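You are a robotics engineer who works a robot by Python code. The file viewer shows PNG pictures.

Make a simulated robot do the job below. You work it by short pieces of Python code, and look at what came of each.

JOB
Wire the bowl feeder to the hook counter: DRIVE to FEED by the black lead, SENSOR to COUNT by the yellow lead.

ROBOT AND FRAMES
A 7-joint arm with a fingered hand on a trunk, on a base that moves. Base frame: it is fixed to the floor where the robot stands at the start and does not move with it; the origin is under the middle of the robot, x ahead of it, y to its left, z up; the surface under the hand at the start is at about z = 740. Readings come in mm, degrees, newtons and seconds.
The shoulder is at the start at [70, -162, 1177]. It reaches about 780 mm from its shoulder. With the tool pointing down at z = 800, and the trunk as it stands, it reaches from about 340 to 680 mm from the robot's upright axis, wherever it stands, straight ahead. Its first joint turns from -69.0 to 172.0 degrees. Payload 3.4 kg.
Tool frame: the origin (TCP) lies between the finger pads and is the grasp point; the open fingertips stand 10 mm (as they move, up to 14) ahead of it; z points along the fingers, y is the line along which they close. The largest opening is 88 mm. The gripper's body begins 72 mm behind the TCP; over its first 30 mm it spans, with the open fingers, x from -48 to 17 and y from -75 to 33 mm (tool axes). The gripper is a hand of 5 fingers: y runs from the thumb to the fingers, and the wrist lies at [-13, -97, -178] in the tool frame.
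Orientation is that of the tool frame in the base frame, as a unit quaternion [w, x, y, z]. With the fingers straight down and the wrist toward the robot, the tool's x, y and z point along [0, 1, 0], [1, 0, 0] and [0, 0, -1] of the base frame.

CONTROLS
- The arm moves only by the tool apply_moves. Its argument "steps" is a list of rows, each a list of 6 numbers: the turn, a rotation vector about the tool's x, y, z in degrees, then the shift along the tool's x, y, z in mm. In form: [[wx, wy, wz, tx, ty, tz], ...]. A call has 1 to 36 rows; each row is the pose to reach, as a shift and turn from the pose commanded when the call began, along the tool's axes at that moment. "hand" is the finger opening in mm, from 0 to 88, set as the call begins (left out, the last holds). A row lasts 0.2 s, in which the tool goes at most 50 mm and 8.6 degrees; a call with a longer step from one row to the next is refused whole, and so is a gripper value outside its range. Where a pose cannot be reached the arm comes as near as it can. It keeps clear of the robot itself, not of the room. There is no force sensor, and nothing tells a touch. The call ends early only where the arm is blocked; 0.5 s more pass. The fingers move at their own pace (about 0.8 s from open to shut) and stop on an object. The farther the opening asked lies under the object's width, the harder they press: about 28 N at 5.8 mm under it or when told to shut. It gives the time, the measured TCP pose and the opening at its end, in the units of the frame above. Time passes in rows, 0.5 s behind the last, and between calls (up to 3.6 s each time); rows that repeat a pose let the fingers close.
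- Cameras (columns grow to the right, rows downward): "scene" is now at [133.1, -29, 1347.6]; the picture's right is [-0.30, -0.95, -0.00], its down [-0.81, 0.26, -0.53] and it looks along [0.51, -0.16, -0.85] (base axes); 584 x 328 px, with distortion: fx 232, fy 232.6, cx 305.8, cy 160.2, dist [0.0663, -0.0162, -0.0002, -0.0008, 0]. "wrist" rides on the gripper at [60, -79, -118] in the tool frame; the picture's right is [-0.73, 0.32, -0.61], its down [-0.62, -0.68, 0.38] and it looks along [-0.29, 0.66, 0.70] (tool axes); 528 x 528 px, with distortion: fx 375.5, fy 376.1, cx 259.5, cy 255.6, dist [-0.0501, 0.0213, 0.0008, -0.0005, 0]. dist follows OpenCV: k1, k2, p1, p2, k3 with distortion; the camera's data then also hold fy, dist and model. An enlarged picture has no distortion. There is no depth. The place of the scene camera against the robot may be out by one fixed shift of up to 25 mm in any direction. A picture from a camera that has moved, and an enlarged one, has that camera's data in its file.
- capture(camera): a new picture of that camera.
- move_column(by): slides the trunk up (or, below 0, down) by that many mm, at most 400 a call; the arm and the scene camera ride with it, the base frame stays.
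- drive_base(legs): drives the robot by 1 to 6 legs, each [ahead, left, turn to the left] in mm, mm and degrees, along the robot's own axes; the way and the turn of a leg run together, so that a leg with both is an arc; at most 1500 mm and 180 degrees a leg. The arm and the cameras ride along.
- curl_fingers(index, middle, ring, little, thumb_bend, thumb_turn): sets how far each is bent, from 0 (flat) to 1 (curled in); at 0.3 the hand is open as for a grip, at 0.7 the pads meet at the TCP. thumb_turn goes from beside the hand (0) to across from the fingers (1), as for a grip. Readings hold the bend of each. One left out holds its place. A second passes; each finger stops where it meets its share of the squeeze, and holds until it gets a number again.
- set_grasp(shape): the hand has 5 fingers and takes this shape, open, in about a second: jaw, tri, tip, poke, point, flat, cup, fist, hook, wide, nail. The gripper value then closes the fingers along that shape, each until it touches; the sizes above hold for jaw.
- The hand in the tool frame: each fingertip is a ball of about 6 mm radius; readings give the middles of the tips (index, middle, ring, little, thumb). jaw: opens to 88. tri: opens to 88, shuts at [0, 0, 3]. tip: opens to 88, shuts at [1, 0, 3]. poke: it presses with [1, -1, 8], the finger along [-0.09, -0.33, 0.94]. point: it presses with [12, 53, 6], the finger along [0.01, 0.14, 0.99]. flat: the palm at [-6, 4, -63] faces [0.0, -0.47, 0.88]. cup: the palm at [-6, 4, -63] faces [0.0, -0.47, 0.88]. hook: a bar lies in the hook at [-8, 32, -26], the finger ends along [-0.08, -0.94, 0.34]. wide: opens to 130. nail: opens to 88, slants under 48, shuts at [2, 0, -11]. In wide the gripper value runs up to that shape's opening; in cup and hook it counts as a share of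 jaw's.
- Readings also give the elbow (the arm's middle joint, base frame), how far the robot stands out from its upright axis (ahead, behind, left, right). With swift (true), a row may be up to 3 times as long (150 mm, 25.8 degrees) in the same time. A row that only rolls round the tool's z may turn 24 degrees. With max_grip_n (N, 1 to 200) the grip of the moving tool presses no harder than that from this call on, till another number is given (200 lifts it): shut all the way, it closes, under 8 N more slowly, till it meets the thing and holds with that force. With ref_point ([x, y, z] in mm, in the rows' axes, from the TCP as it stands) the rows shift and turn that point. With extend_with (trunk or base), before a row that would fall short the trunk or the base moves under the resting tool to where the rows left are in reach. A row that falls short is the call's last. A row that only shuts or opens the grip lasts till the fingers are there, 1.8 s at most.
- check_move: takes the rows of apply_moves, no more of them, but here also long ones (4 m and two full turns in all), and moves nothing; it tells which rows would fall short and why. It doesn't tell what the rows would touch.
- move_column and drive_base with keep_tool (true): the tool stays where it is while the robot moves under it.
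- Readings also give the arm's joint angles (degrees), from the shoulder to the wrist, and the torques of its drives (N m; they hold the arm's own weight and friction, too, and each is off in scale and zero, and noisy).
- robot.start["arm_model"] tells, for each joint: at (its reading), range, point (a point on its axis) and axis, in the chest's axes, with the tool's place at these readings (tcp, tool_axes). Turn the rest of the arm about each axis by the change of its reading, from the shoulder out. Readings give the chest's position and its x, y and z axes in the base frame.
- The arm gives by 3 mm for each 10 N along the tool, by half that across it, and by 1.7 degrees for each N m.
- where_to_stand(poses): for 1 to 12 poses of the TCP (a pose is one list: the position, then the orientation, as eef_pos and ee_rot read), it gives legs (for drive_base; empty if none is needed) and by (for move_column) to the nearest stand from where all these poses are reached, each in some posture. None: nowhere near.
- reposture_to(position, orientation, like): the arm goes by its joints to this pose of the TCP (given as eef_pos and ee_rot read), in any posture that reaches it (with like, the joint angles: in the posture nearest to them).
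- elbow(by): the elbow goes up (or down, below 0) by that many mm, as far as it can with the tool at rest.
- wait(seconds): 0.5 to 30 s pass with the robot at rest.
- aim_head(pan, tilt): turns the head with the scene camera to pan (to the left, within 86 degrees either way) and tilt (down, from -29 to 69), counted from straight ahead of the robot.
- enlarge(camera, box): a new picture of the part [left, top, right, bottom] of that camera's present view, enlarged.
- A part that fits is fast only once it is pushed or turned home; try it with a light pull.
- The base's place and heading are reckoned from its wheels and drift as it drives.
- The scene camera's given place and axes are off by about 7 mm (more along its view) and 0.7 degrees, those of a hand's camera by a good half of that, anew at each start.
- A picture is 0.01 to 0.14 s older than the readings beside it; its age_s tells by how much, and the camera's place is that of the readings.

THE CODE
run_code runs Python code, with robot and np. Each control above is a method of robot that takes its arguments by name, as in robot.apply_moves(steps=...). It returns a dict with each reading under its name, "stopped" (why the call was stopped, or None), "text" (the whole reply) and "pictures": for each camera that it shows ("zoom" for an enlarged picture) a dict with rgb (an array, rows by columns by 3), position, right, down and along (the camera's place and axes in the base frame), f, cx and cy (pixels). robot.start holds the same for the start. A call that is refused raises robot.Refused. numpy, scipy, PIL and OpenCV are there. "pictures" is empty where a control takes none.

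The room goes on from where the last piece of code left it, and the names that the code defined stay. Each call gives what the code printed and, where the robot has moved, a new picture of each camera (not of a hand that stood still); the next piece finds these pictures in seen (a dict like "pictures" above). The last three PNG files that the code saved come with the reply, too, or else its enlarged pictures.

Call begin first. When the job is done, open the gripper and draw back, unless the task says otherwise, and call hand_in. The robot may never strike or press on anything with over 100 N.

Request:
begin()

```text
The code runs in /workdir/runs/start0.
time: 0.0
eef_pos: [416.7, -353.9, 1045.3]
ee_rot: [-0.001, 0.708, 0.707, 0.001]
gripper_width: 87.5
shape: jaw
bend: [0.3, 0.3, 0.3, 0.3, 0.3, 0.97]
fingertips: [[5.3, 50.1, 2.3], [-8.8, 50.3, 2.7], [-22.4, 50.0, 0.0], [-35.0, 47.7, -16.4], [-0.1, -50.0, 1.0]]
joint angles: [-11.5, 146.8, -26.6, 122.8, 40.3, 1.1, 98.1]
joint torques: [6.67, 6.47, 4.02, -4.1, 0.02, 0.03, -0.1]
elbow: [144.8, -339.3, 1420.4]
trunk travel left (down, up): [-664.0, 276.0]
robot x, y, heading: [1.2, 1.7, -0.0]
stands out: [481.0, 261.0, 261.0, 426.0]
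chest position: [0.2, -2.5, 1176.3]
chest axes: [[1.0, 0.0, -0.0002], [0.0, 1.0, 0.002], [0.0002, -0.002, 1.0]]
head pan, tilt: [-17.6, 57.8]
at 0 s; pictures: scene, wrist
```

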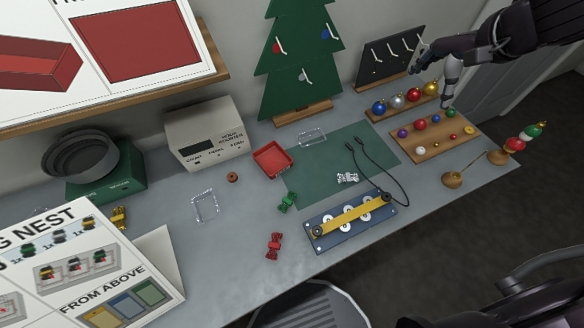

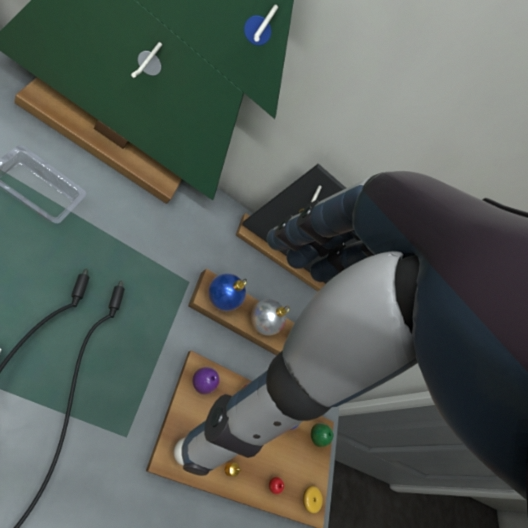

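```python
from PIL import Image
import cv2
print({k:v for k,v in robot.start.items() if k not in ('pictures','text')})
def zoom(cam, box, name):
    r = robot.enlarge(camera=cam, box=box)
    p = r['pictures']['zoom']
    Image.fromarray(p['rgb']).save(name+'.png')
    return p
z1=zoom('scene',[20,90,160,230],'z1')
z2=zoom('scene',[150,80,270,200],'z2')
z3=zoom('scene',[280,110,430,260],'z3')
print({k:v for k,v in z1.items() if k!='rgb'}, z1['rgb'].shape)
```

```text
{'stopped': None, 'time': 0.0, 'eef_pos': [416.7, -353.9, 1045.3], 'ee_rot': [-0.001, 0.708, 0.707, 0.001], 'gripper_width': 87.5, 'shape': 'jaw', 'bend': [0.3, 0.3, 0.3, 0.3, 0.3, 0.97], 'fingertips': [[5.3, 50.1, 2.3], [-8.8, 50.3, 2.7], [-22.4, 50.0, 0.0], [-35.0, 47.7, -16.4], [-0.1, -50.0, 1.0]], 'joint angles': [-11.5, 146.8, -26.6, 122.8, 40.3, 1.1, 98.1], 'joint torques': [6.67, 6.47, 4.02, -4.1, 0.02, 0.03, -0.1], 'elbow': [144.8, -339.3, 1420.4], 'trunk travel left (down, up)': [-664.0, 276.0], 'robot x, y, heading': [1.2, 1.7, -0.0], 'stands out': [481.0, 261.0, 261.0, 426.0], 'chest position': [0.2, -2.5, 1176.3], 'chest axes': [[1.0, 0.0, -0.0002], [0.0, 1.0, 0.002], [0.0002, -0.002, 1.0]], 'head pan, tilt': [-17.6, 57.8], 'arm_model': {'at': [-11.53, 146.8, -26.61, 122.75, 40.32, 1.1, 98.09], 'range': [[-66.0, 170.0], [-23.0, 147.0], [-147.0, 147.0], [2.0, 144.0], [-164.0, 164.0], [-81.0, 81.0], [-172.0, 172.0]], 'point': [[69.8, -92.7, 0.2], [69.8, -159.3, 0.3], [85.2, -209.9, 76.4], [145.0, -338.6, 242.1], [212.3, -359.2, 188.8], [319.7, -362.9, 47.6], [352.9, -363.0, 3.7]], 'axis': [[0.0, -1.0, 0.002], [-0.9799, 0.0004, 0.1997], [0.1671, -0.5458, 0.8211], [0.5366, 0.749, 0.3887], [0.6052, -0.0206, -0.7958], [0.7896, 0.1425, 0.5968], [0.6031, -0.0017, -0.7976]], 'slides': [False, False, False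, False, False, False, False], 'tcp': [416.9, -350.7, -130.1], 'tool_axes': [[-0.0005, 1.0, -0.0024], [1.0, 0.0005, 0.0017], [0.0017, -0.0024, -1.0]]}}
{'position': array([ 133.1,  -29. , 1347.6]), 'right': array([-0.3018, -0.9534, -0.0019]), 'down': array([-0.8065,  0.2564, -0.5327]), 'along': array([ 0.5083, -0.1593, -0.8463]), 'f': 558.9, 'cx': 704.4, 'cy': 164.0, 'age_s': 0.03} (327, 584, 3)
at 0 s; pictures: z1.png, z2.png, z3.png
```

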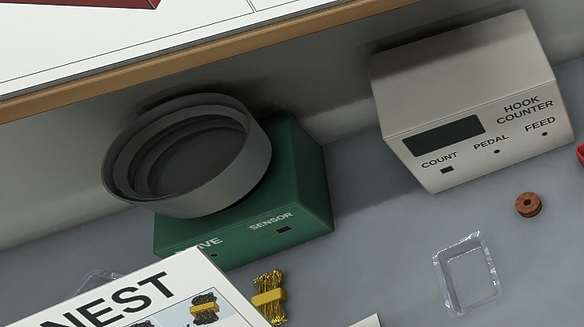

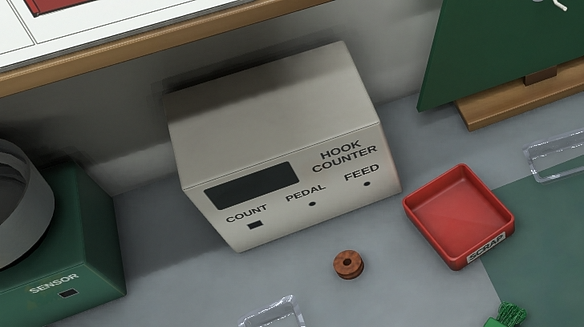

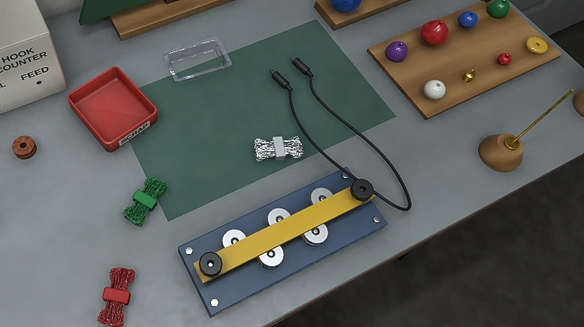

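```python
def show(p,name,scale=1):
    im=Image.fromarray(p['rgb'])
    if scale!=1: im=im.resize((int(im.width*scale),int(im.height*scale)),Image.LANCZOS)
    im.save(name+'.png')
S0=robot.start['pictures']
r=robot.aim_head(pan=35,tilt=45); show(r['pictures']['scene'],'a',2); A=r['pictures']['scene']
r=robot.aim_head(pan=-60,tilt=35); show(r['pictures']['scene'],'b',2); B=r['pictures']['scene']
r=robot.aim_head(pan=70,tilt=30); show(r['pictures']['scene'],'c',2); C=r['pictures']['scene']
r=robot.aim_head(pan=10,tilt=20)
print({k:v for k,v in A.items() if k!='rgb'})
```

```text
Traceback (most recent call last):
  File "code2", line 7, in <module>
    r=robot.aim_head(pan=35,tilt=45); show(r['pictures']['scene'],'a',2); A=r['pictures']['scene']
                                           ~~~~~~~~~~~~~^^^^^^^^^
KeyError: 'scene'
at 2 s; pictures: scene, wrist
```

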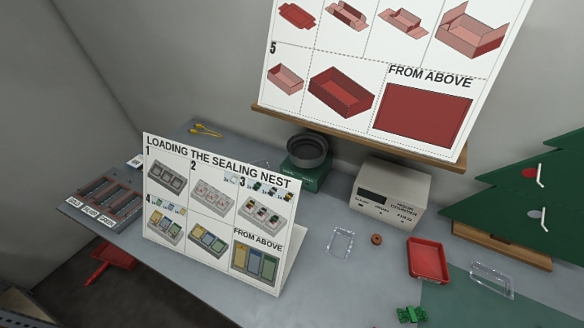

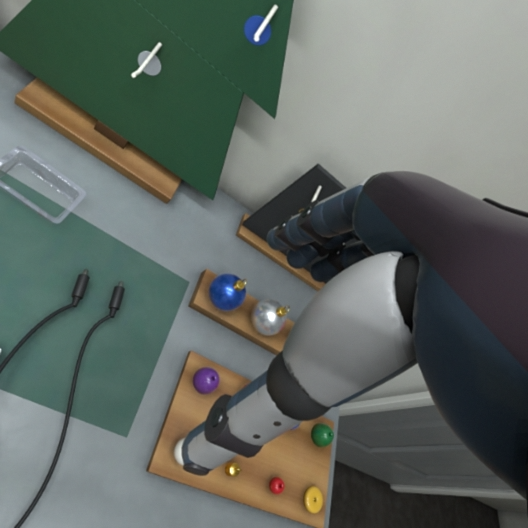

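```python
def cap(cam='scene'):
    return robot.capture(camera=cam)['pictures'][cam]
A=cap(); 
z=zoom('scene',[150,90,280,180],'z1')
robot.aim_head(pan=75,tilt=45); C=cap(); show(C,'c',2)
robot.aim_head(pan=-70,tilt=45); B=cap(); show(B,'b',2)
robot.aim_head(pan=10,tilt=60)
print({k:v for k,v in A.items() if k!='rgb'})
```

```text
{'position': array([ 136.2,   57.4, 1369.3]), 'right': array([ 0.5739, -0.8189, -0.0017]), 'down': array([-0.5784, -0.4038, -0.7088]), 'along': array([ 0.5798,  0.4078, -0.7054]), 'f': 232.0, 'cx': 305.8, 'cy': 160.2, 'fy': 232.6, 'dist': array([ 0.0663, -0.0162, -0.0002, -0.0008,  0.    ]), 'model': 'radial', 'age_s': 0.046}
at 8 s; pictures: scene, wrist, z1.png, c.png, b.png
```

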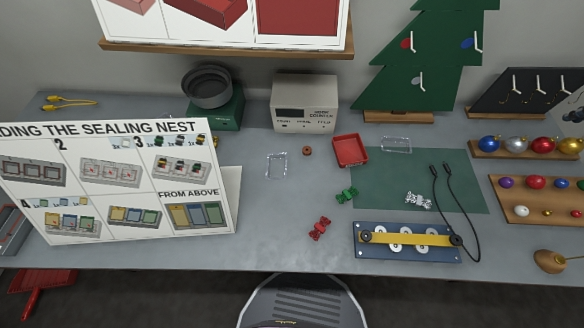

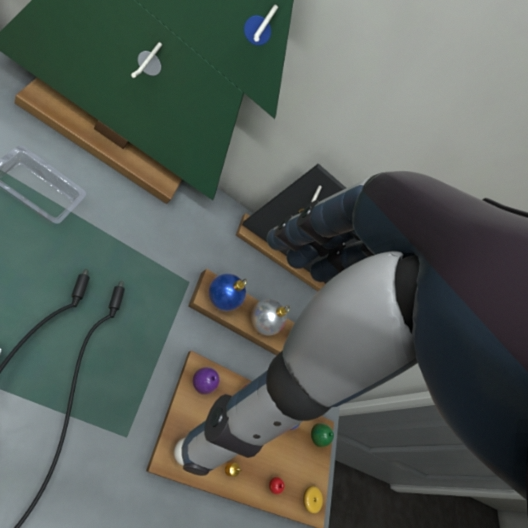

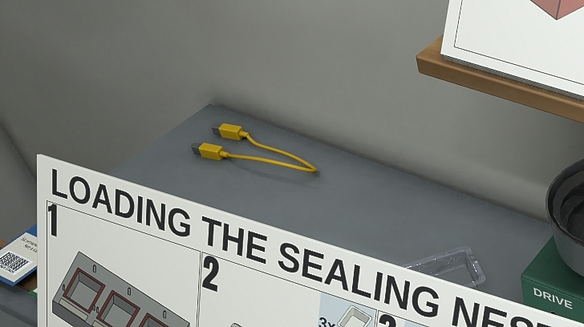

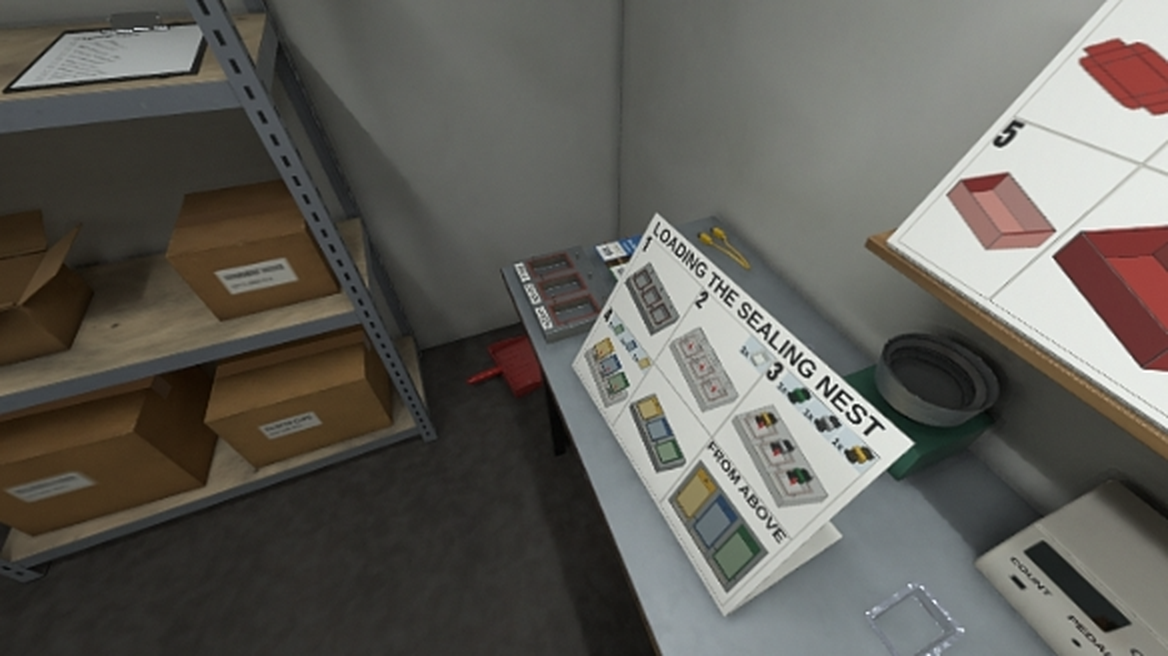

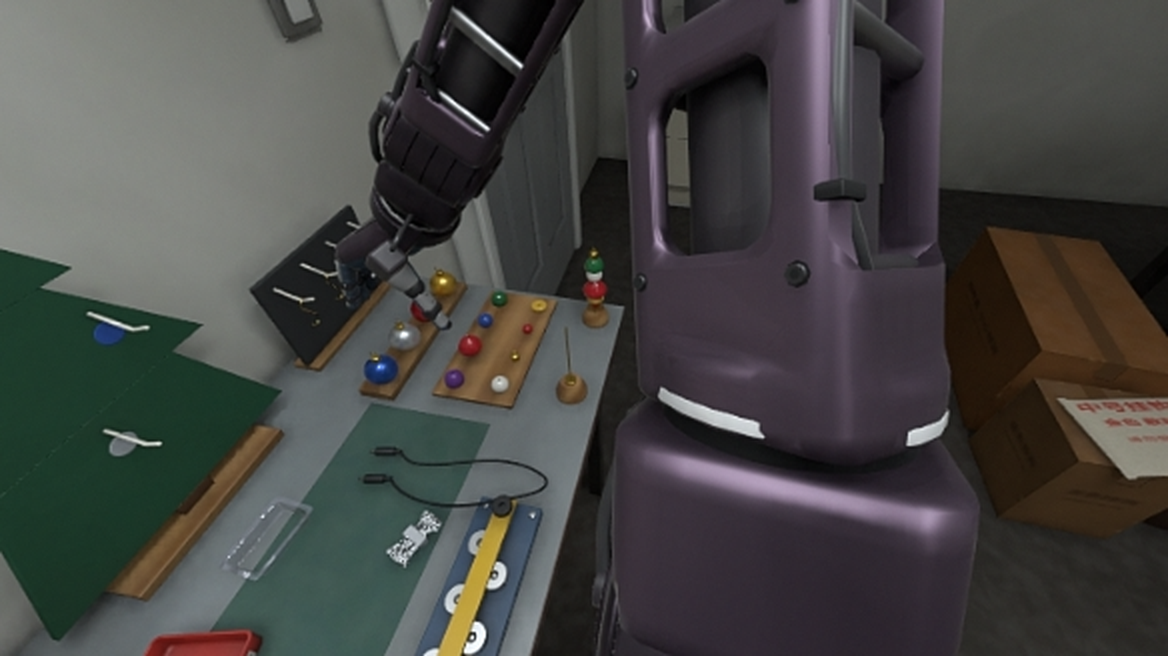

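```python
from scipy.spatial.transform import Rotation as Rot
np.set_printoptions(precision=1,suppress=True,linewidth=160)
def ray(p,u,v):
    fx=p['f']; fy=p.get('fy',fx)
    K=np.array([[fx,0,p['cx']],[0,fy,p['cy']],[0,0,1.]])
    d=np.array(p.get('dist',np.zeros(5)),float)
    xy=cv2.undistortPointsIter(np.array([[[u,v]]],float),K,d,None,None,(cv2.TERM_CRITERIA_COUNT|cv2.TERM_CRITERIA_EPS,100,1e-9))[0,0] if hasattr(cv2,'undistortPointsIter') else cv2.undistortPoints(np.array([[[u,v]]],float),K,d)[0,0]
    w=xy[0]*np.array(p['right'])+xy[1]*np.array(p['down'])+np.array(p['along'])
    return np.array(p['position'],float), w/np.linalg.norm(w)
def onz(p,u,v,z=740):
    o,w=ray(p,u,v); return o+w*(z-o[2])/w[2]
def onplane(p,u,v,P0,n):
    o,w=ray(p,u,v); n=np.array(n,float); return o+w*np.dot(np.array(P0)-o,n)/np.dot(w,n)
def proj(p,X):
    X=np.atleast_2d(np.array(X,float))-np.array(p['position'])
    c=np.c_[X@np.array(p['right']),X@np.array(p['down']),X@np.array(p['along'])]
    fx=p['f']; fy=p.get('fy',fx)
    K=np.array([[fx,0,p['cx']],[0,fy,p['cy']],[0,0,1.]])
    d=np.array(p.get('dist',np.zeros(5)),float)
    return cv2.projectPoints(c,np.zeros(3),np.zeros(3),K,d)[0][:,0]
def tri(obs):
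    Am=np.zeros((3,3)); b=np.zeros(3); rs=[]
    for p,u,v in obs:
        o,w=ray(p,u,v); M=np.eye(3)-np.outer(w,w); Am+=M; b+=M@o; rs.append((o,M))
    X=np.linalg.solve(Am,b)
    return X,np.array([np.linalg.norm(M@(X-o)) for o,M in rs])
D=seen['scene']; S=robot.start['pictures']['scene']; W0=robot.start['pictures']['wrist']
for n,(u,v) in dict(edgeL=(90,270),edgeR=(500,272),counterFL=(274,132),counterFR=(333,134),feederFR=(238,130),posterFR=(236,232),posterFL=(50,246),posterBR=(242,167),yel1=(53,98),yel2=(48,108),yelU=(96,103),blk1=(433,170),blk2=(447,168),blkU=(476,261),back=(100,93),spool=(307,151),tray=(277,165)).items():
    print(n,onz(D,u,v))
print(onz(W0,80,285),onz(W0,117,297))
print(tri([(W0,80,285),(D,433,170)]))
def topdown(p,x0,x1,y0,y1,s=1.0,z=740):
    xs=np.arange(x1,x0,-1/s); ys=np.arange(y1,y0,-1/s)
    XX,YY=np.meshgrid(xs,ys,indexing='ij')
    uv=proj(p,np.c_[XX.ravel(),YY.ravel(),np.full(XX.size,z)]).reshape(XX.shape+(2,)).astype(np.float32)
    return cv2.remap(p['rgb'],uv[...,0],uv[...,1],cv2.INTER_CUBIC)
Image.fromarray(topdown(D,150,950,-600,1100,0.8)).save('top.png')
```

```text
edgeL [105.8 506.7 740. ]
edgeR [ 263.3 -412.3  740. ]
counterFL [559.6 193.2 740. ]
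counterFR [584.8   5.  740. ]
feederFR [546.7 309.  740. ]
posterFR [238.1 211.  740. ]
posterFL [138.4 629.4 740. ]
posterBR [419.1 254.7 740. ]
yel1 [562.8 946.9 740. ]
yel2 [520.7 932.3 740. ]
yelU [568.8 801.3 740. ]
blk1 [ 506.2 -292.9  740. ]
blk2 [ 519.8 -332.   740. ]
blkU [ 276.9 -365.   740. ]
back [612.8 815.5 740. ]
spool [507.1  76.1 740. ]
tray [443.4 155.3 740. ]
[ 526.4 -288.9  740. ] [ 540.5 -329.4  740. ]
(array([ 516.4, -291.8,  740.3]), array([9.4, 9.4]))
at 8 s; pictures: top.png
```

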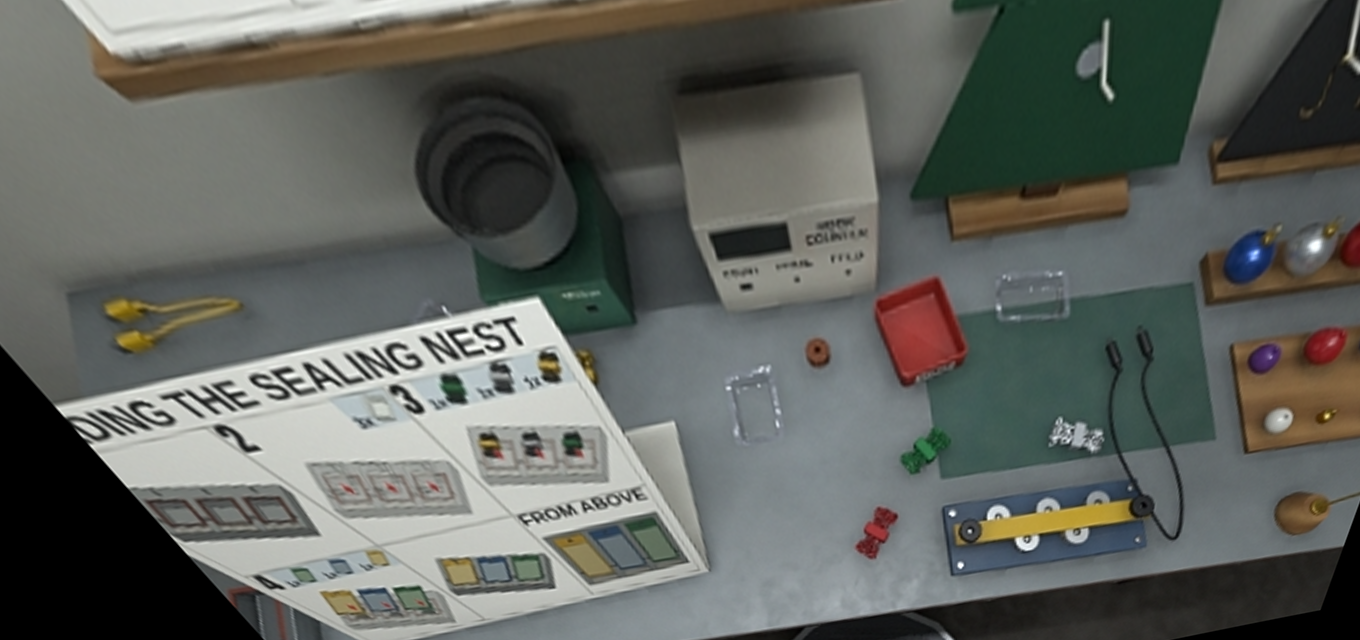

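```python
import time
ST={}
def upd(r):
    ST.update({k:v for k,v in r.items() if k not in('pictures','text')})
    if r.get('stopped'): print('STOPPED:',r['stopped'])
    return r
upd(robot.aim_head(pan=30,tilt=50)); E1=cap(); show(E1,'a',2.5)
upd(robot.move_column(by=220))
upd(robot.aim_head(pan=30,tilt=58)); E2=cap(); show(E2,'b',2.5)
print(ST)
```

```text
{'stopped': None, 'time': 13.3, 'eef_pos': [416.8, -354.9, 1266.1], 'ee_rot': [-0.001, 0.708, 0.707, 0.001], 'gripper_width': 87.5, 'shape': 'jaw', 'bend': [0.3, 0.3, 0.3, 0.3, 0.3, 0.97], 'fingertips': [[5.3, 50.1, 2.3], [-8.8, 50.3, 2.7], [-22.4, 50.0, 0.0], [-35.0, 47.7, -16.4], [-0.1, -50.0, 1.0]], 'joint angles': [-11.5, 146.7, -26.6, 122.9, 37.8, 1.0, 100.6], 'joint torques': [6.76, 6.71, 4.06, -3.91, 0.03, 0.03, -0.12], 'elbow': [144.0, -344.0, 1639.2], 'trunk travel left (down, up)': [-884.0, 56.0], 'robot x, y, heading': [1.2, 1.7, -0.0], 'stands out': [481.0, 261.0, 261.0, 426.0], 'chest position': [0.7, -2.8, 1397.9], 'chest axes': [[1.0, 0.0, -0.0002], [0.0, 1.0, 0.002], [0.0002, -0.002, 1.0]], 'head pan, tilt': [29.9, 58.0]}
at 13 s; pictures: scene, wrist, a.png, b.png
```

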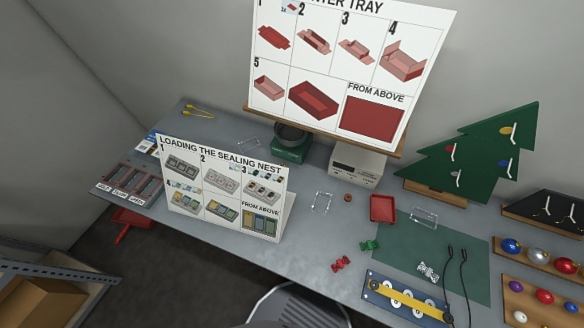

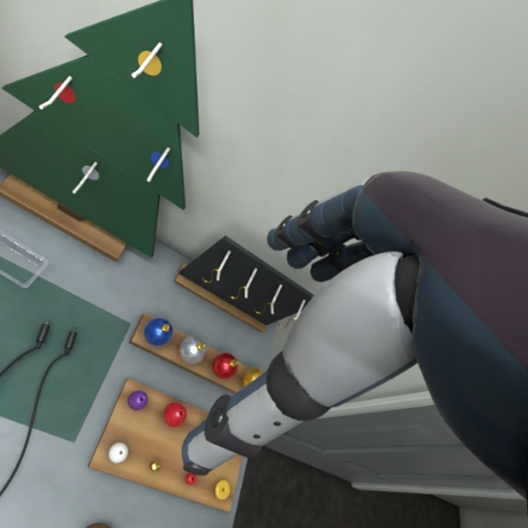

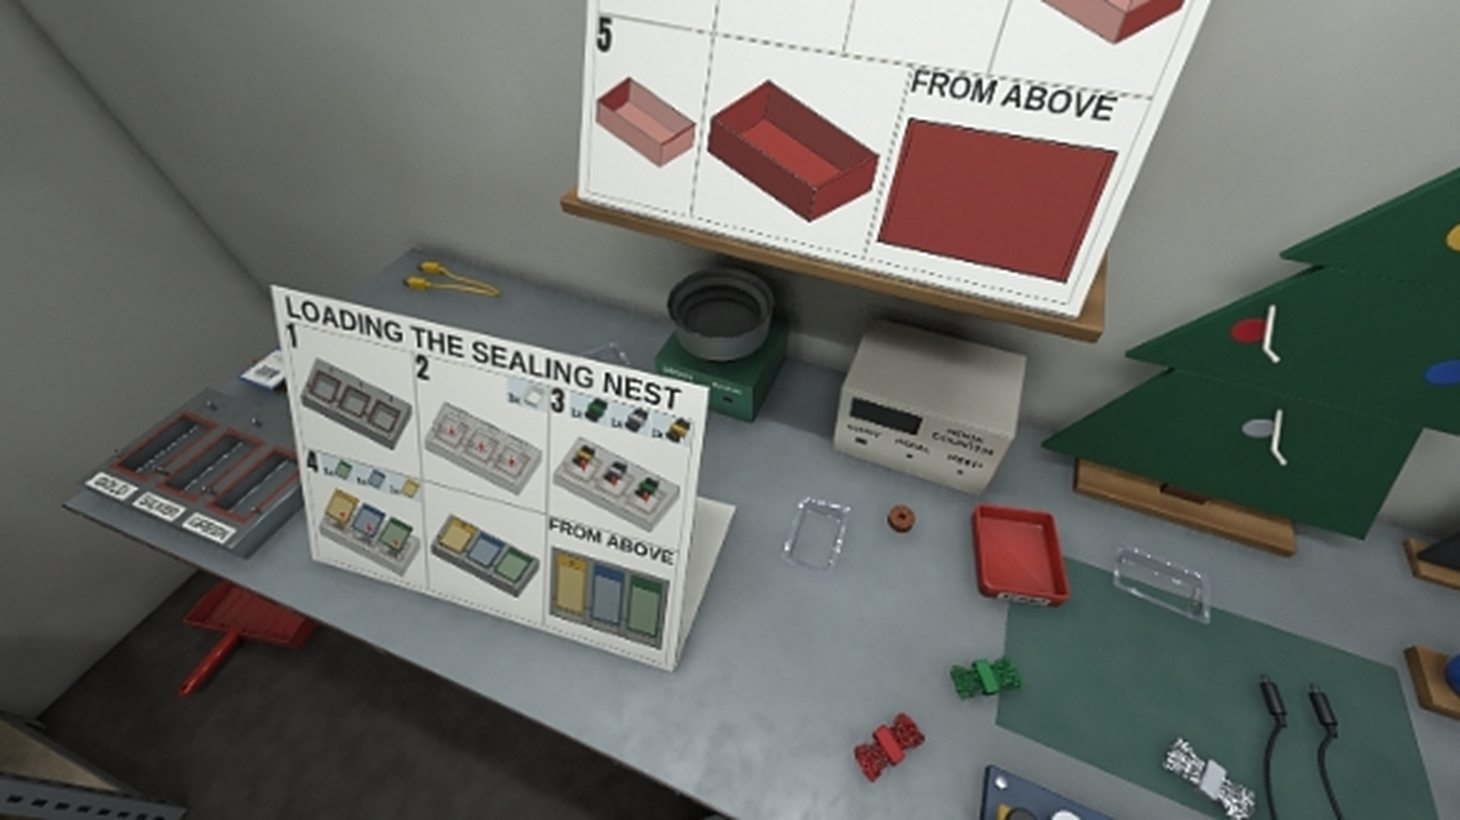

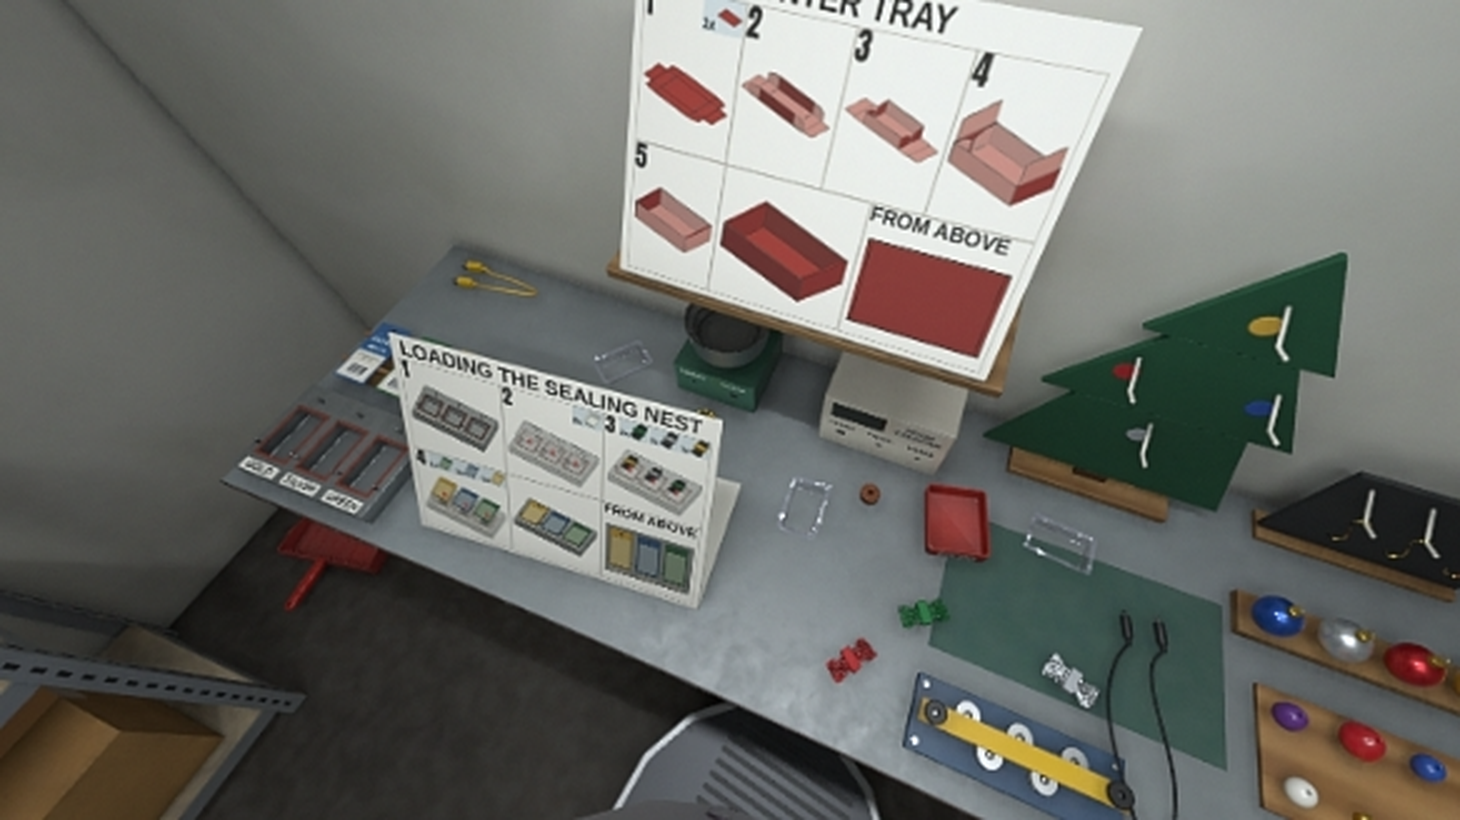

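```python
def s2(u,v,k=2.5): return ((u+0.5)/k-0.5,(v+0.5)/k-0.5)
pts=dict(posterTL=((272,285),(390,333)),posterTR=((709,386),(722,418)),posterBL=((313,559),(422,526)),posterBR=((673,670),(696,606)),posterBack=((736,507),(740,484)),
shelfLtop=((561,200),(608,266)),shelfRtop=((1103,329),(1004,386)),shelfRbot=((1099,340),(1001,395)),bigBL=((579,198),(621,266)),bigBR=((1078,318),(986,380)),
cntFL=((835,450),(820,436)),cntFR=((978,493),(934,475)),feedFR=((752,419),(755,408)),FEED=((960,471),(918,459)),COUNT=((861,440),(841,431)),SENSOR=((727,398),(731,394)),
treeL=((1042,446),(984,435)),tree2=((1127,353),(1043,379)),tree3=((1281,256),(1143,325)),spool=((902,515),(870,492)),tabL=((64,507),(222,482)),tabBL=((414,247),(454,245)),yel1=((432,268),(474,267)),yel2=((420,284),(464,282)),yelU=((499,294),(535,293)),blk1=((1272,698),(1126,629)),blk2=((1324,707),(1160,636)))
for n,(a,b) in pts.items():
    X,e=tri([(E1,*s2(*a)),(E2,*s2(*b))]); print(n,X,e)
print(tri([(E1,*s2(709,386)),(E2,*s2(722,418)),(D,207,118)]))
print(tri([(E1,*s2(1103,329)),(E2,*s2(1004,386)),(D,353,55)]))
print(tri([(E1,*s2(561,200)),(E2,*s2(608,266)),(D,98,43)]))
```

```text
posterTL [ 288.4  654.8 1006.2] [0.4 0.4]
posterTR [394.1 252.  990.3] [1. 1.]
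posterBL [140.1 624.3 742.4] [0.3 0.3]
posterBR [252.5 235.9 652.2] [0.1 0.1]
posterBack [431.7 261.9 720.8] [1.7 1.7]
shelfLtop [ 470.4  457.3 1060.7] [1.1 1.1]
shelfRtop [ 542.6   -8.6 1056.1] [1.5 1.5]
shelfRbot [ 532.6   -9.2 1053.2] [1. 1.]
bigBL [ 475.8  440.1 1065.1] [0.3 0.3]
bigBR [ 532.7   10.7 1066.1] [1.3 1.3]
cntFL [566.7 190.2 728.3] [1.3 1.3]
cntFR [584.6   7.  744.8] [1.4 1.4]
feedFR [565.6 315.9 716. ] [0.5 0.5]
FEED [576.7  37.2 781.4] [0.1 0.1]
COUNT [570.5 159.1 767.2] [0.7 0.7]
SENSOR [545.8 345.6 764.4] [2.4 2.4]
treeL [676.  -37.  764.8] [1.4 1.4]
tree2 [672.2 -57.4 940.4] [0.3 0.3]
tree3 [ 685.  -110.5 1065. ] [1.3 1.3]
spool [505.7  77.3 752.9] [1.2 1.2]
tabL [ 46.6 937.3 733.3] [1.1 1.1]
tabBL [ 586.4 1017.6  735.6] [1.5 1.5]
yel1 [558.3 936.1 741.2] [0.8 0.8]
yel2 [527.8 938.9 727.1] [1.6 1.6]
yelU [565.9 793.  740.9] [0.7 0.7]
blk1 [ 497.4 -283.7  755.4] [0.8 0.8]
blk2 [ 506.1 -317.1  765.5] [1.1 1.1]
(array([393.3, 252.4, 990.4]), array([1.8, 0.4, 1.6]))
(array([ 545.7,   -8.3, 1052. ]), array([2.6, 1. , 2.1]))
(array([ 465. ,  452.2, 1066.8]), array([1.8, 2.1, 2.2]))
at 13 s; pictures: none, as the robot has not moved
```

```python
def q2R(q): return Rot.from_quat([q[1],q[2],q[3],q[0]]).as_matrix()
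def R2q(R):
    q=Rot.from_matrix(R).as_quat(); return [float(q[3]),float(q[0]),float(q[1]),float(q[2])]
def pose(): return np.array(ST['eef_pos']),q2R(ST['ee_rot'])
upd(robot.aim_head(pan=-48,tilt=25))
ims=[]
HV={}
for sh in ['jaw','tri','tip','nail']:
    upd(robot.set_grasp(shape=sh))
    print(sh,ST['gripper_width'],ST['bend'],ST['fingertips'])
    r=upd(robot.apply_moves(steps=[[0]*6]*3,hand=12))
    print(sh,ST['gripper_width'],ST['bend'],ST['fingertips'])
    HV[sh]=r['pictures']
    ims.append(r['pictures']['wrist']['rgb'])
Image.fromarray(np.vstack([np.hstack(ims[:2]),np.hstack(ims[2:])])).save('a.png')
show(HV['tri']['scene'],'b',2.5)
```

```text
jaw 87.5 [0.3, 0.3, 0.3, 0.3, 0.3, 0.97] [[5.3, 50.1, 2.3], [-8.8, 50.3, 2.7], [-22.4, 50.0, 0.0], [-35.0, 47.7, -16.4], [-0.1, -50.0, 1.0]]
jaw 10.1 [0.64, 0.65, 0.64, 0.64, 0.65, 1.0] [[5.0, 11.1, 4.1], [-9.3, 12.3, 3.5], [-22.6, 12.0, 0.0], [-35.9, 13.0, -9.2], [-0.2, -12.5, 3.6]]
Traceback (most recent call last):
  File "code7", line 15, in <module>
    ims.append(r['pictures']['wrist']['rgb'])
               ~~~~~~~~~~~~~^^^^^^^^^
KeyError: 'wrist'
at 19 s; pictures: scene, wrist
```

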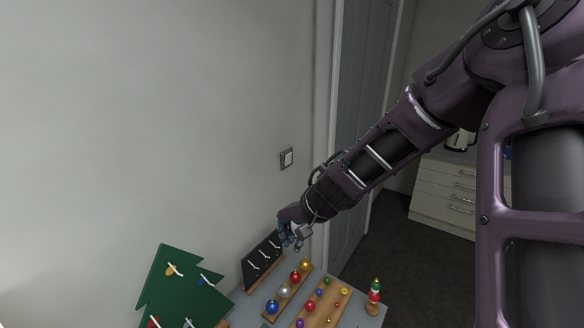

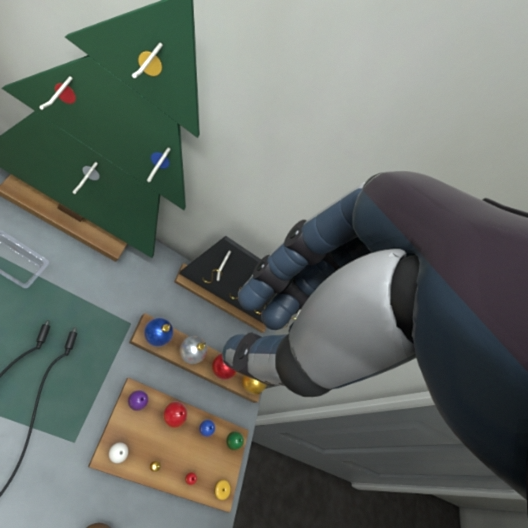

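```python
AM=robot.start['arm_model']
_at=np.array(AM['at']); _pt=np.array(AM['point']); _ax=np.array(AM['axis']); _ax=_ax/np.linalg.norm(_ax,axis=1)[:,None]
_rng=np.array(AM['range']); _tcp=np.array(AM['tcp']); _tR=np.array(AM['tool_axes']).T
def rod(a,th):
    K=np.array([[0,-a[2],a[1]],[a[2],0,-a[0]],[-a[1],a[0],0]]); return np.eye(3)+np.sin(th)*K+(1-np.cos(th))*K@K
def fk(q,cp=None,cR=None):
    R=np.eye(3) if cR is None else cR.copy(); t=np.zeros(3) if cp is None else np.array(cp,float)
    P=[];Ax=[];Ts=[]
    for i in range(7):
        P.append(R@_pt[i]+t); Ax.append(R@_ax[i])
        Ri=rod(_ax[i],np.radians(q[i]-_at[i]))
        t=t+R@(_pt[i]-Ri@_pt[i]); R=R@Ri; Ts.append((R,t))
    return R@_tcp+t,R@_tR,np.array(P),np.array(Ax),Ts
def chest(): return np.array(ST['chest position']),np.array(ST['chest axes']).T
def rows_to(P,R,p0=None,R0=None,step=30,astep=6,minrows=1):
    if p0 is None: p0,R0=CMD
    dv=Rot.from_matrix(R0.T@R).as_rotvec(); dp=R0.T@(np.array(P)-p0)
    n=int(max(minrows,np.ceil(np.linalg.norm(dp)/step),np.ceil(np.degrees(np.linalg.norm(dv))/astep)))
    return [list(map(float,np.r_[np.degrees(dv)*k/n,dp*k/n])) for k in range(1,n+1)]
CMD=pose()
print(fk(ST['joint angles'],*chest())[:3], pose())
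ims=[]
for sh in ['jaw','tri','tip','nail']:
    upd(robot.set_grasp(shape=sh))
    print(sh,ST['gripper_width'],ST['bend'],ST['fingertips'])
    r=upd(robot.apply_moves(steps=[[0]*6]*3,hand=12))
    print(sh,ST['gripper_width'],ST['bend'],ST['fingertips'])
    ims.append(cap('wrist')['rgb'])
Image.fromarray(np.vstack([np.hstack(ims[:2]),np.hstack(ims[2:])])).save('a.png')
print(r['text'])
```

```text
(array([ 417.1, -352.1, 1267.1]), array([[-0.,  1.,  0.],
       [ 1.,  0.,  0.],
       [ 0.,  0., -1.]]), array([[  70.5,  -95.6, 1397.9],
       [  70.5, -162.2, 1397.9],
       [  85.7, -213. , 1473.9],
       [ 145.2, -342. , 1639.5],
       [ 212.6, -362.1, 1586. ],
       [ 320. , -364.8, 1444.8],
       [ 353.2, -364.7, 1400.9]])) (array([ 416.8, -354.4, 1266.9]), array([[ 0.,  1.,  0.],
       [ 1., -0.,  0.],
       [ 0.,  0., -1.]]))
jaw 82.6 [0.31, 0.3, 0.32, 0.31, 0.34, 0.97] [[5.0, 48.2, 2.1], [-8.7, 50.5, 2.9], [-22.9, 48.9, -0.1], [-35.5, 46.4, -16.1], [-0.1, -49.5, 0.6]]
jaw 12.7 [0.65, 0.64, 0.65, 0.64, 0.64, 1.0] [[5.1, 12.0, 3.6], [-9.5, 11.5, 3.1], [-22.8, 11.8, -1.0], [-36.2, 14.3, -10.6], [0.1, -12.4, 2.2]]
tri 81.5 [0.31, 0.31, 0.93, 0.93, 0.33, 1.0] [[7.3, 48.3, 3.2], [-6.6, 49.3, 4.2], [-20.7, -6.2, -44.0], [-29.4, -7.3, -48.1], [0.6, -48.9, 1.9]]
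tri 10.2 [0.63, 0.64, 0.95, 0.96, 0.65, 1.0] [[7.3, 10.7, 3.7], [-7.4, 11.2, 4.2], [-21.1, -6.4, -45.8], [-30.1, -7.5, -51.6], [-0.1, -12.0, 3.1]]
tip 82.6 [0.31, 0.91, 0.95, 0.96, 0.34, 0.98] [[0.8, 49.2, 1.6], [-7.0, -3.8, -35.5], [-21.1, -6.4, -45.8], [-30.1, -7.5, -51.6], [-0.3, -49.3, 1.9]]
tip 9.3 [0.64, 0.93, 0.95, 0.96, 0.67, 1.0] [[0.4, 12.6, 3.2], [-7.1, -3.1, -39.9], [-20.8, -6.2, -47.4], [-30.9, -7.0, -52.1], [-0.4, -12.1, 3.2]]
nail 76.5 [0.32, 0.93, 0.95, 0.96, 0.34, 0.98] [[0.4, 49.2, 1.5], [-7.1, -3.1, -39.9], [-20.8, -6.2, -47.4], [-30.9, -7.0, -52.1], [1.4, -49.5, 1.8]]
nail 11.0 [0.73, 0.93, 0.95, 0.96, 0.5, 1.0] [[2.9, 11.9, -9.8], [-7.1, -3.1, -39.9], [-20.8, -6.2, -47.4], [-30.9, -7.0, -52.1], [2.3, -11.6, -10.5]]
time: 31.2
eef_pos: [416.8, -354.4, 1266.9]
ee_rot: [-0.001, 0.708, 0.707, 0.001]
gripper_width: 11.0
shape: nail
bend: [0.73, 0.93, 0.95, 0.96, 0.5, 1.0]
fingertips: [[2.9, 11.9, -9.8], [-7.1, -3.1, -39.9], [-20.8, -6.2, -47.4], [-30.9, -7.0, -52.1], [2.3, -11.6, -10.5]]
joint angles: [-11.4, 146.8, -26.5, 123.0, 37.9, 0.9, 100.6]
joint torques: [6.62, 6.72, 4.18, -3.93, 0.02, 0.03, -0.09]
elbow: [146.4, -342.7, 1638.7]
joints allow a turn about the tool's z of: [110.0, -100.0]
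trunk travel left (down, up): [-884.0, 56.0]
robot x, y, heading: [1.2, 1.7, -0.0]
stands out: [465.0, 261.0, 261.0, 426.0]
chest position: [0.7, -2.9, 1397.9]
chest axes: [[1.0, 0.0, -0.0002], [0.0, 1.0, 0.0021], [0.0002, -0.0021, 1.0]]
head pan, tilt: [-48.0, 25.1]
at 31 s; pictures: scene, wrist, a.png
```

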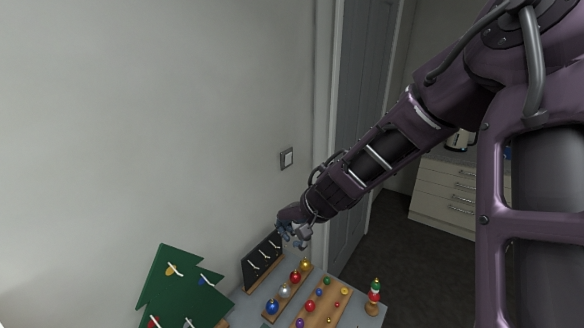

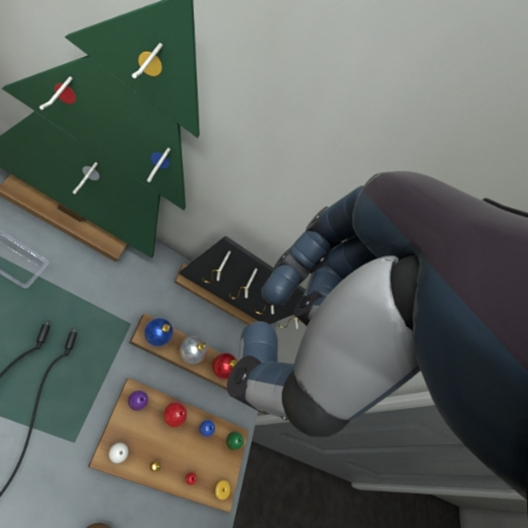

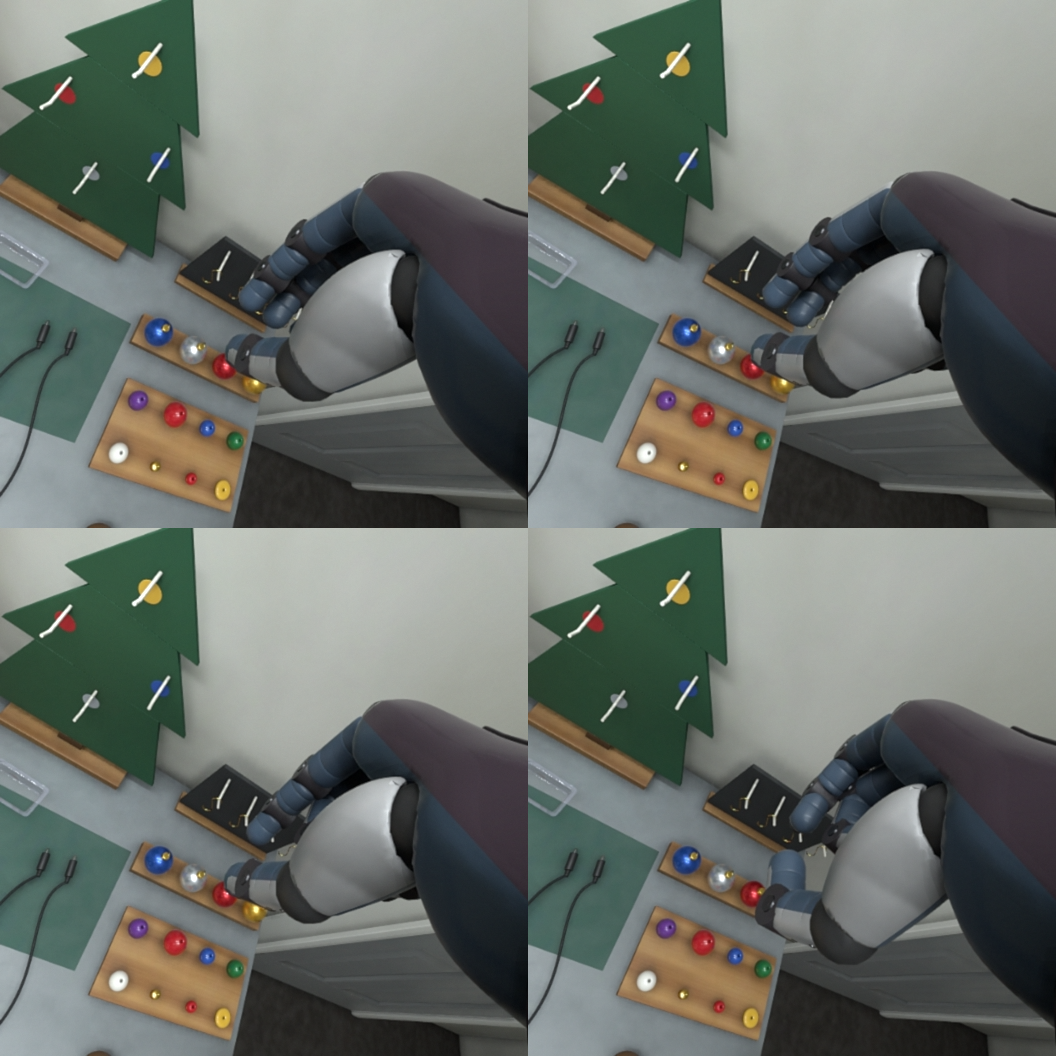

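```python
def goto(P,R=None,hand=None,step=30,astep=6,check=True,minrows=1,**kw):
    p0,R0=pose()
    if R is None: R=R0
    rows=rows_to(P,R,p0,R0,step,astep,minrows)
    if len(rows)>36:
        k=np.ceil(len(rows)/36); raise Exception('too many rows %d'%len(rows))
    if check:
        c=robot.check_move(steps=rows)
        if 'short' in c['text'] and 'no row' not in c['text'].lower() and 'none' not in c['text'].lower():
            print('CHECK:',c['text']); 
            if check=='strict' or check is True: return None
    a=dict(steps=rows,**kw)
    if hand is not None: a['hand']=hand
    r=upd(robot.apply_moves(**a))
    p,Rm=pose()
    e=np.linalg.norm(p-P); ea=np.degrees(Rot.from_matrix(Rm.T@R).magnitude())
    if e>2.5 or ea>1.5: print('goto err',p-P,round(ea,1))
    return r
def Rz(a): return Rot.from_euler('z',a,degrees=True).as_matrix()
def Ry(a): return Rot.from_euler('y',a,degrees=True).as_matrix()
def Rx(a): return Rot.from_euler('x',a,degrees=True).as_matrix()
RD=np.array([[0,1,0],[1,0,0],[0,0,-1.]]).T
upd(robot.set_grasp(shape='tri'))
rows=rows_to([400,-60,1300],Rz(70)@RD@Rx(30),*pose())
c=robot.check_move(steps=rows); print(c)
```

```text
{'stopped': None, 'text': 'would fall short: row 2, 3, 4, 5, 6, 7, 8, 9, 10, 11, 12, 13 (row 2: joint 2, 7 at its end (1 is at the shoulder); short by 13.0 mm and 3.0 degrees; another posture of the arm reaches the last pose; with extend_with the robot looks for a place from which the rows are in reach)\nfingertips at the last pose, as now bent (base frame): [[407.0, -19.0, 1271.0], [419.0, -25.0, 1271.0], [426.0, -49.0, 1342.0], [436.0, -51.0, 1347.0], [385.0, -100.0, 1323.0]]', 'would fall short': 'row 2, 3, 4, 5, 6, 7, 8, 9, 10, 11, 12, 13 (row 2: joint 2, 7 at its end (1 is at the shoulder); short by 13.0 mm and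 3.0 degrees; another posture of the arm reaches the last pose; with extend_with the robot looks for a place from which the rows are in reach)', 'fingertips at the last pose, as now bent (base frame)': [[407.0, -19.0, 1271.0], [419.0, -25.0, 1271.0], [426.0, -49.0, 1342.0], [436.0, -51.0, 1347.0], [385.0, -100.0, 1323.0]], 'pictures': {}}
at 32 s; pictures: scene, wrist
```

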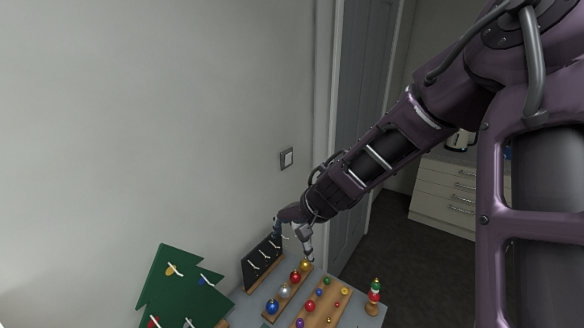

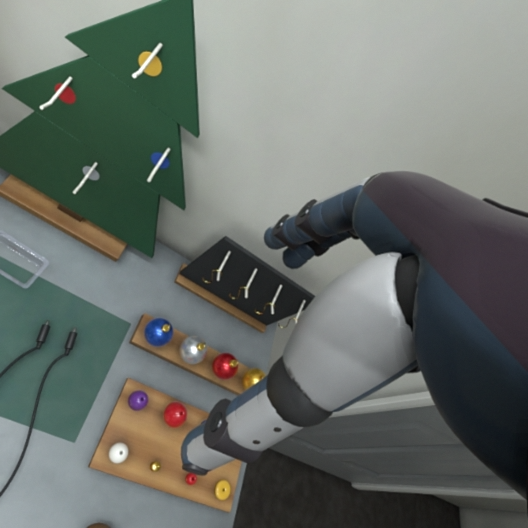

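```python
def ik(P,R,q0,cp,cR=np.eye(3),iters=60,qref=None,wn=0.0):
    q=np.array(q0,float)
    for it in range(iters):
        p,Rt,Pj,Aj,_=fk(q,cp,cR)
        e=np.r_[(P-p)/200,Rot.from_matrix(R@Rt.T).as_rotvec()]
        if np.linalg.norm(e)<2e-4 and (wn==0 or it>25): break
        J=np.vstack([np.cross(Aj,p-Pj).T/200,Aj.T])
        free=np.ones(7,bool)
        for _ in range(3):
            Jf=J*free
            Jp=Jf.T@np.linalg.inv(Jf@Jf.T+1e-3*np.eye(6))
            dq=Jp@e
            if wn and it<22:
                g=np.radians(qref-q)*wn*free
                dq=dq+(np.eye(7)-Jp@Jf)@g
            dq=np.degrees(dq); m=np.abs(dq).max()
            if m>20: dq*=20/m
            bad=((q+dq<_rng[:,0])|(q+dq>_rng[:,1]))&free
            if not bad.any(): break
            free&=~(bad&((q<=_rng[:,0]+1e-6)|(q>=_rng[:,1]-1e-6)))
        q=np.clip(q+dq,_rng[:,0],_rng[:,1])
    p,Rt,Pj,Aj,_=fk(q,cp,cR)
    err=np.linalg.norm(np.r_[(P-p)/200,Rot.from_matrix(R@Rt.T).as_rotvec()])
    return q,err
def margin(q): return float(np.min(np.minimum(q-_rng[:,0],_rng[:,1]-q)))
rs=np.random.RandomState(0)
def ikall(P,R,cp=None,cR=None,n=40):
    if cp is None: cp,cR=chest()
    if cR is None: cR=np.eye(3)
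    out=[]
    for k in range(n):
        q,e=ik(np.array(P,float),R,rs.uniform(_rng[:,0]*.8,_rng[:,1]*.8),cp,cR)
        if e<2e-3: out.append(q)
    out.sort(key=lambda q:-margin(q))
    return out
def goto(P,R=None,hand=None,step=30,astep=6,check=True,minrows=1,**kw):
    p0,R0=pose(); P=np.array(P,float)
    if R is None: R=R0
    rows=rows_to(P,R,p0,R0,step,astep,minrows)
    if len(rows)>36: raise Exception('too many rows %d'%len(rows))
    if check:
        c=robot.check_move(steps=rows)
        w=c.get('would fall short')
        if w and str(w).startswith('row'):
            raise Exception('CHECK: '+str(w))
    a=dict(steps=rows,**kw)
    if hand is not None: a['hand']=hand
    r=upd(robot.apply_moves(**a))
    p,Rm=pose()
    e=np.linalg.norm(p-P); ea=np.degrees(Rot.from_matrix(Rm.T@R).magnitude())
    if e>2.5 or ea>1.5: print('goto err',p-P,round(ea,1))
    return r
print(robot.check_move(steps=[[0,0,0,0,0,5]])['text'])
for nm,R in dict(a=Rz(70)@RD@Rx(30),b=Rz(40)@RD@Rx(30),c=RD@Rx(30)).items():
    sol=ikall([400,-60,1300],R)
    print(nm,R.T.round(2).tolist())
    for q in sol[:4]: print(q,margin(q),fk(q,*chest())[2][3])
```

```text
every row is in reach
fingertips at the last pose, as now bent (base frame): [[466.0, -347.0, 1258.0], [466.0, -361.0, 1257.0], [411.0, -375.0, 1308.0], [410.0, -385.0, 1313.0], [367.0, -354.0, 1260.0]]
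a [[-0.94, 0.34, 0.0], [0.3, 0.81, -0.5], [-0.17, -0.47, -0.87]]
[ 139.6   21.5 -133.2  110.7  132.5  -54.7  -10.5] 13.78222269211247 [ 276.5 -256.  1610.1]
[ 142.2   19.1 -137.1  110.7  -43.2   51.9  166. ] 6.0047202333317955 [ 269.8 -244.7 1621. ]
[113.5  32.9 -98.2 110.7 109.3 -80.7   6. ] 0.3042588908067074 [ 324.1 -306.5 1503.5]
[ 148.2   11.6 -146.8  110.7  150.5  -45.4  -25.7] 0.19705857890437528 [ 251.8 -209.2 1645.3]
b [[-0.64, 0.77, 0.0], [0.66, 0.56, -0.5], [-0.38, -0.32, -0.87]]
[ 131.8   28.5 -122.1  111.6  -61.6   64.3 -151.6] 16.662914833148477 [ 291.7 -288.2 1575.3]
[ 122.8   32.3 -110.1  111.6  111.3  -73.5   32.9] 7.5265724024330325 [ 307.5 -304.6 1538.7]
[ 119.8   33.1 -106.2  111.6  109.4  -76.4   34. ] 4.643912658903872 [ 312.1 -308.1 1526.8]
[ 117.9   33.5 -103.8  111.6  108.3  -78.1   34.7] 2.905780178571348 [ 314.8 -309.8 1519.6]
c [[0.0, 1.0, 0.0], [0.87, 0.0, -0.5], [-0.5, 0.0, -0.87]]
[ 131.6   30.4 -121.1  113.7  113.8  -68.9   70.6] 12.096399367053365 [ 288.8 -297.5 1572.1]
[ 144.4   20.7 -139.1  113.7  -52.4   53.9 -119.5] 7.88448396362574 [ 260.3 -253.8 1625.6]
[ 124.7   33.3 -112.1  113.7  -70.9   75.9 -106.5] 5.071512447235051 [ 300.7 -309.9 1544.5]
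[ 124.2   33.5 -111.3  113.7  108.8  -76.5   73.7] 4.482584740910156 [ 301.7 -310.7 1542.2]
at 32 s; pictures: scene, wrist
```

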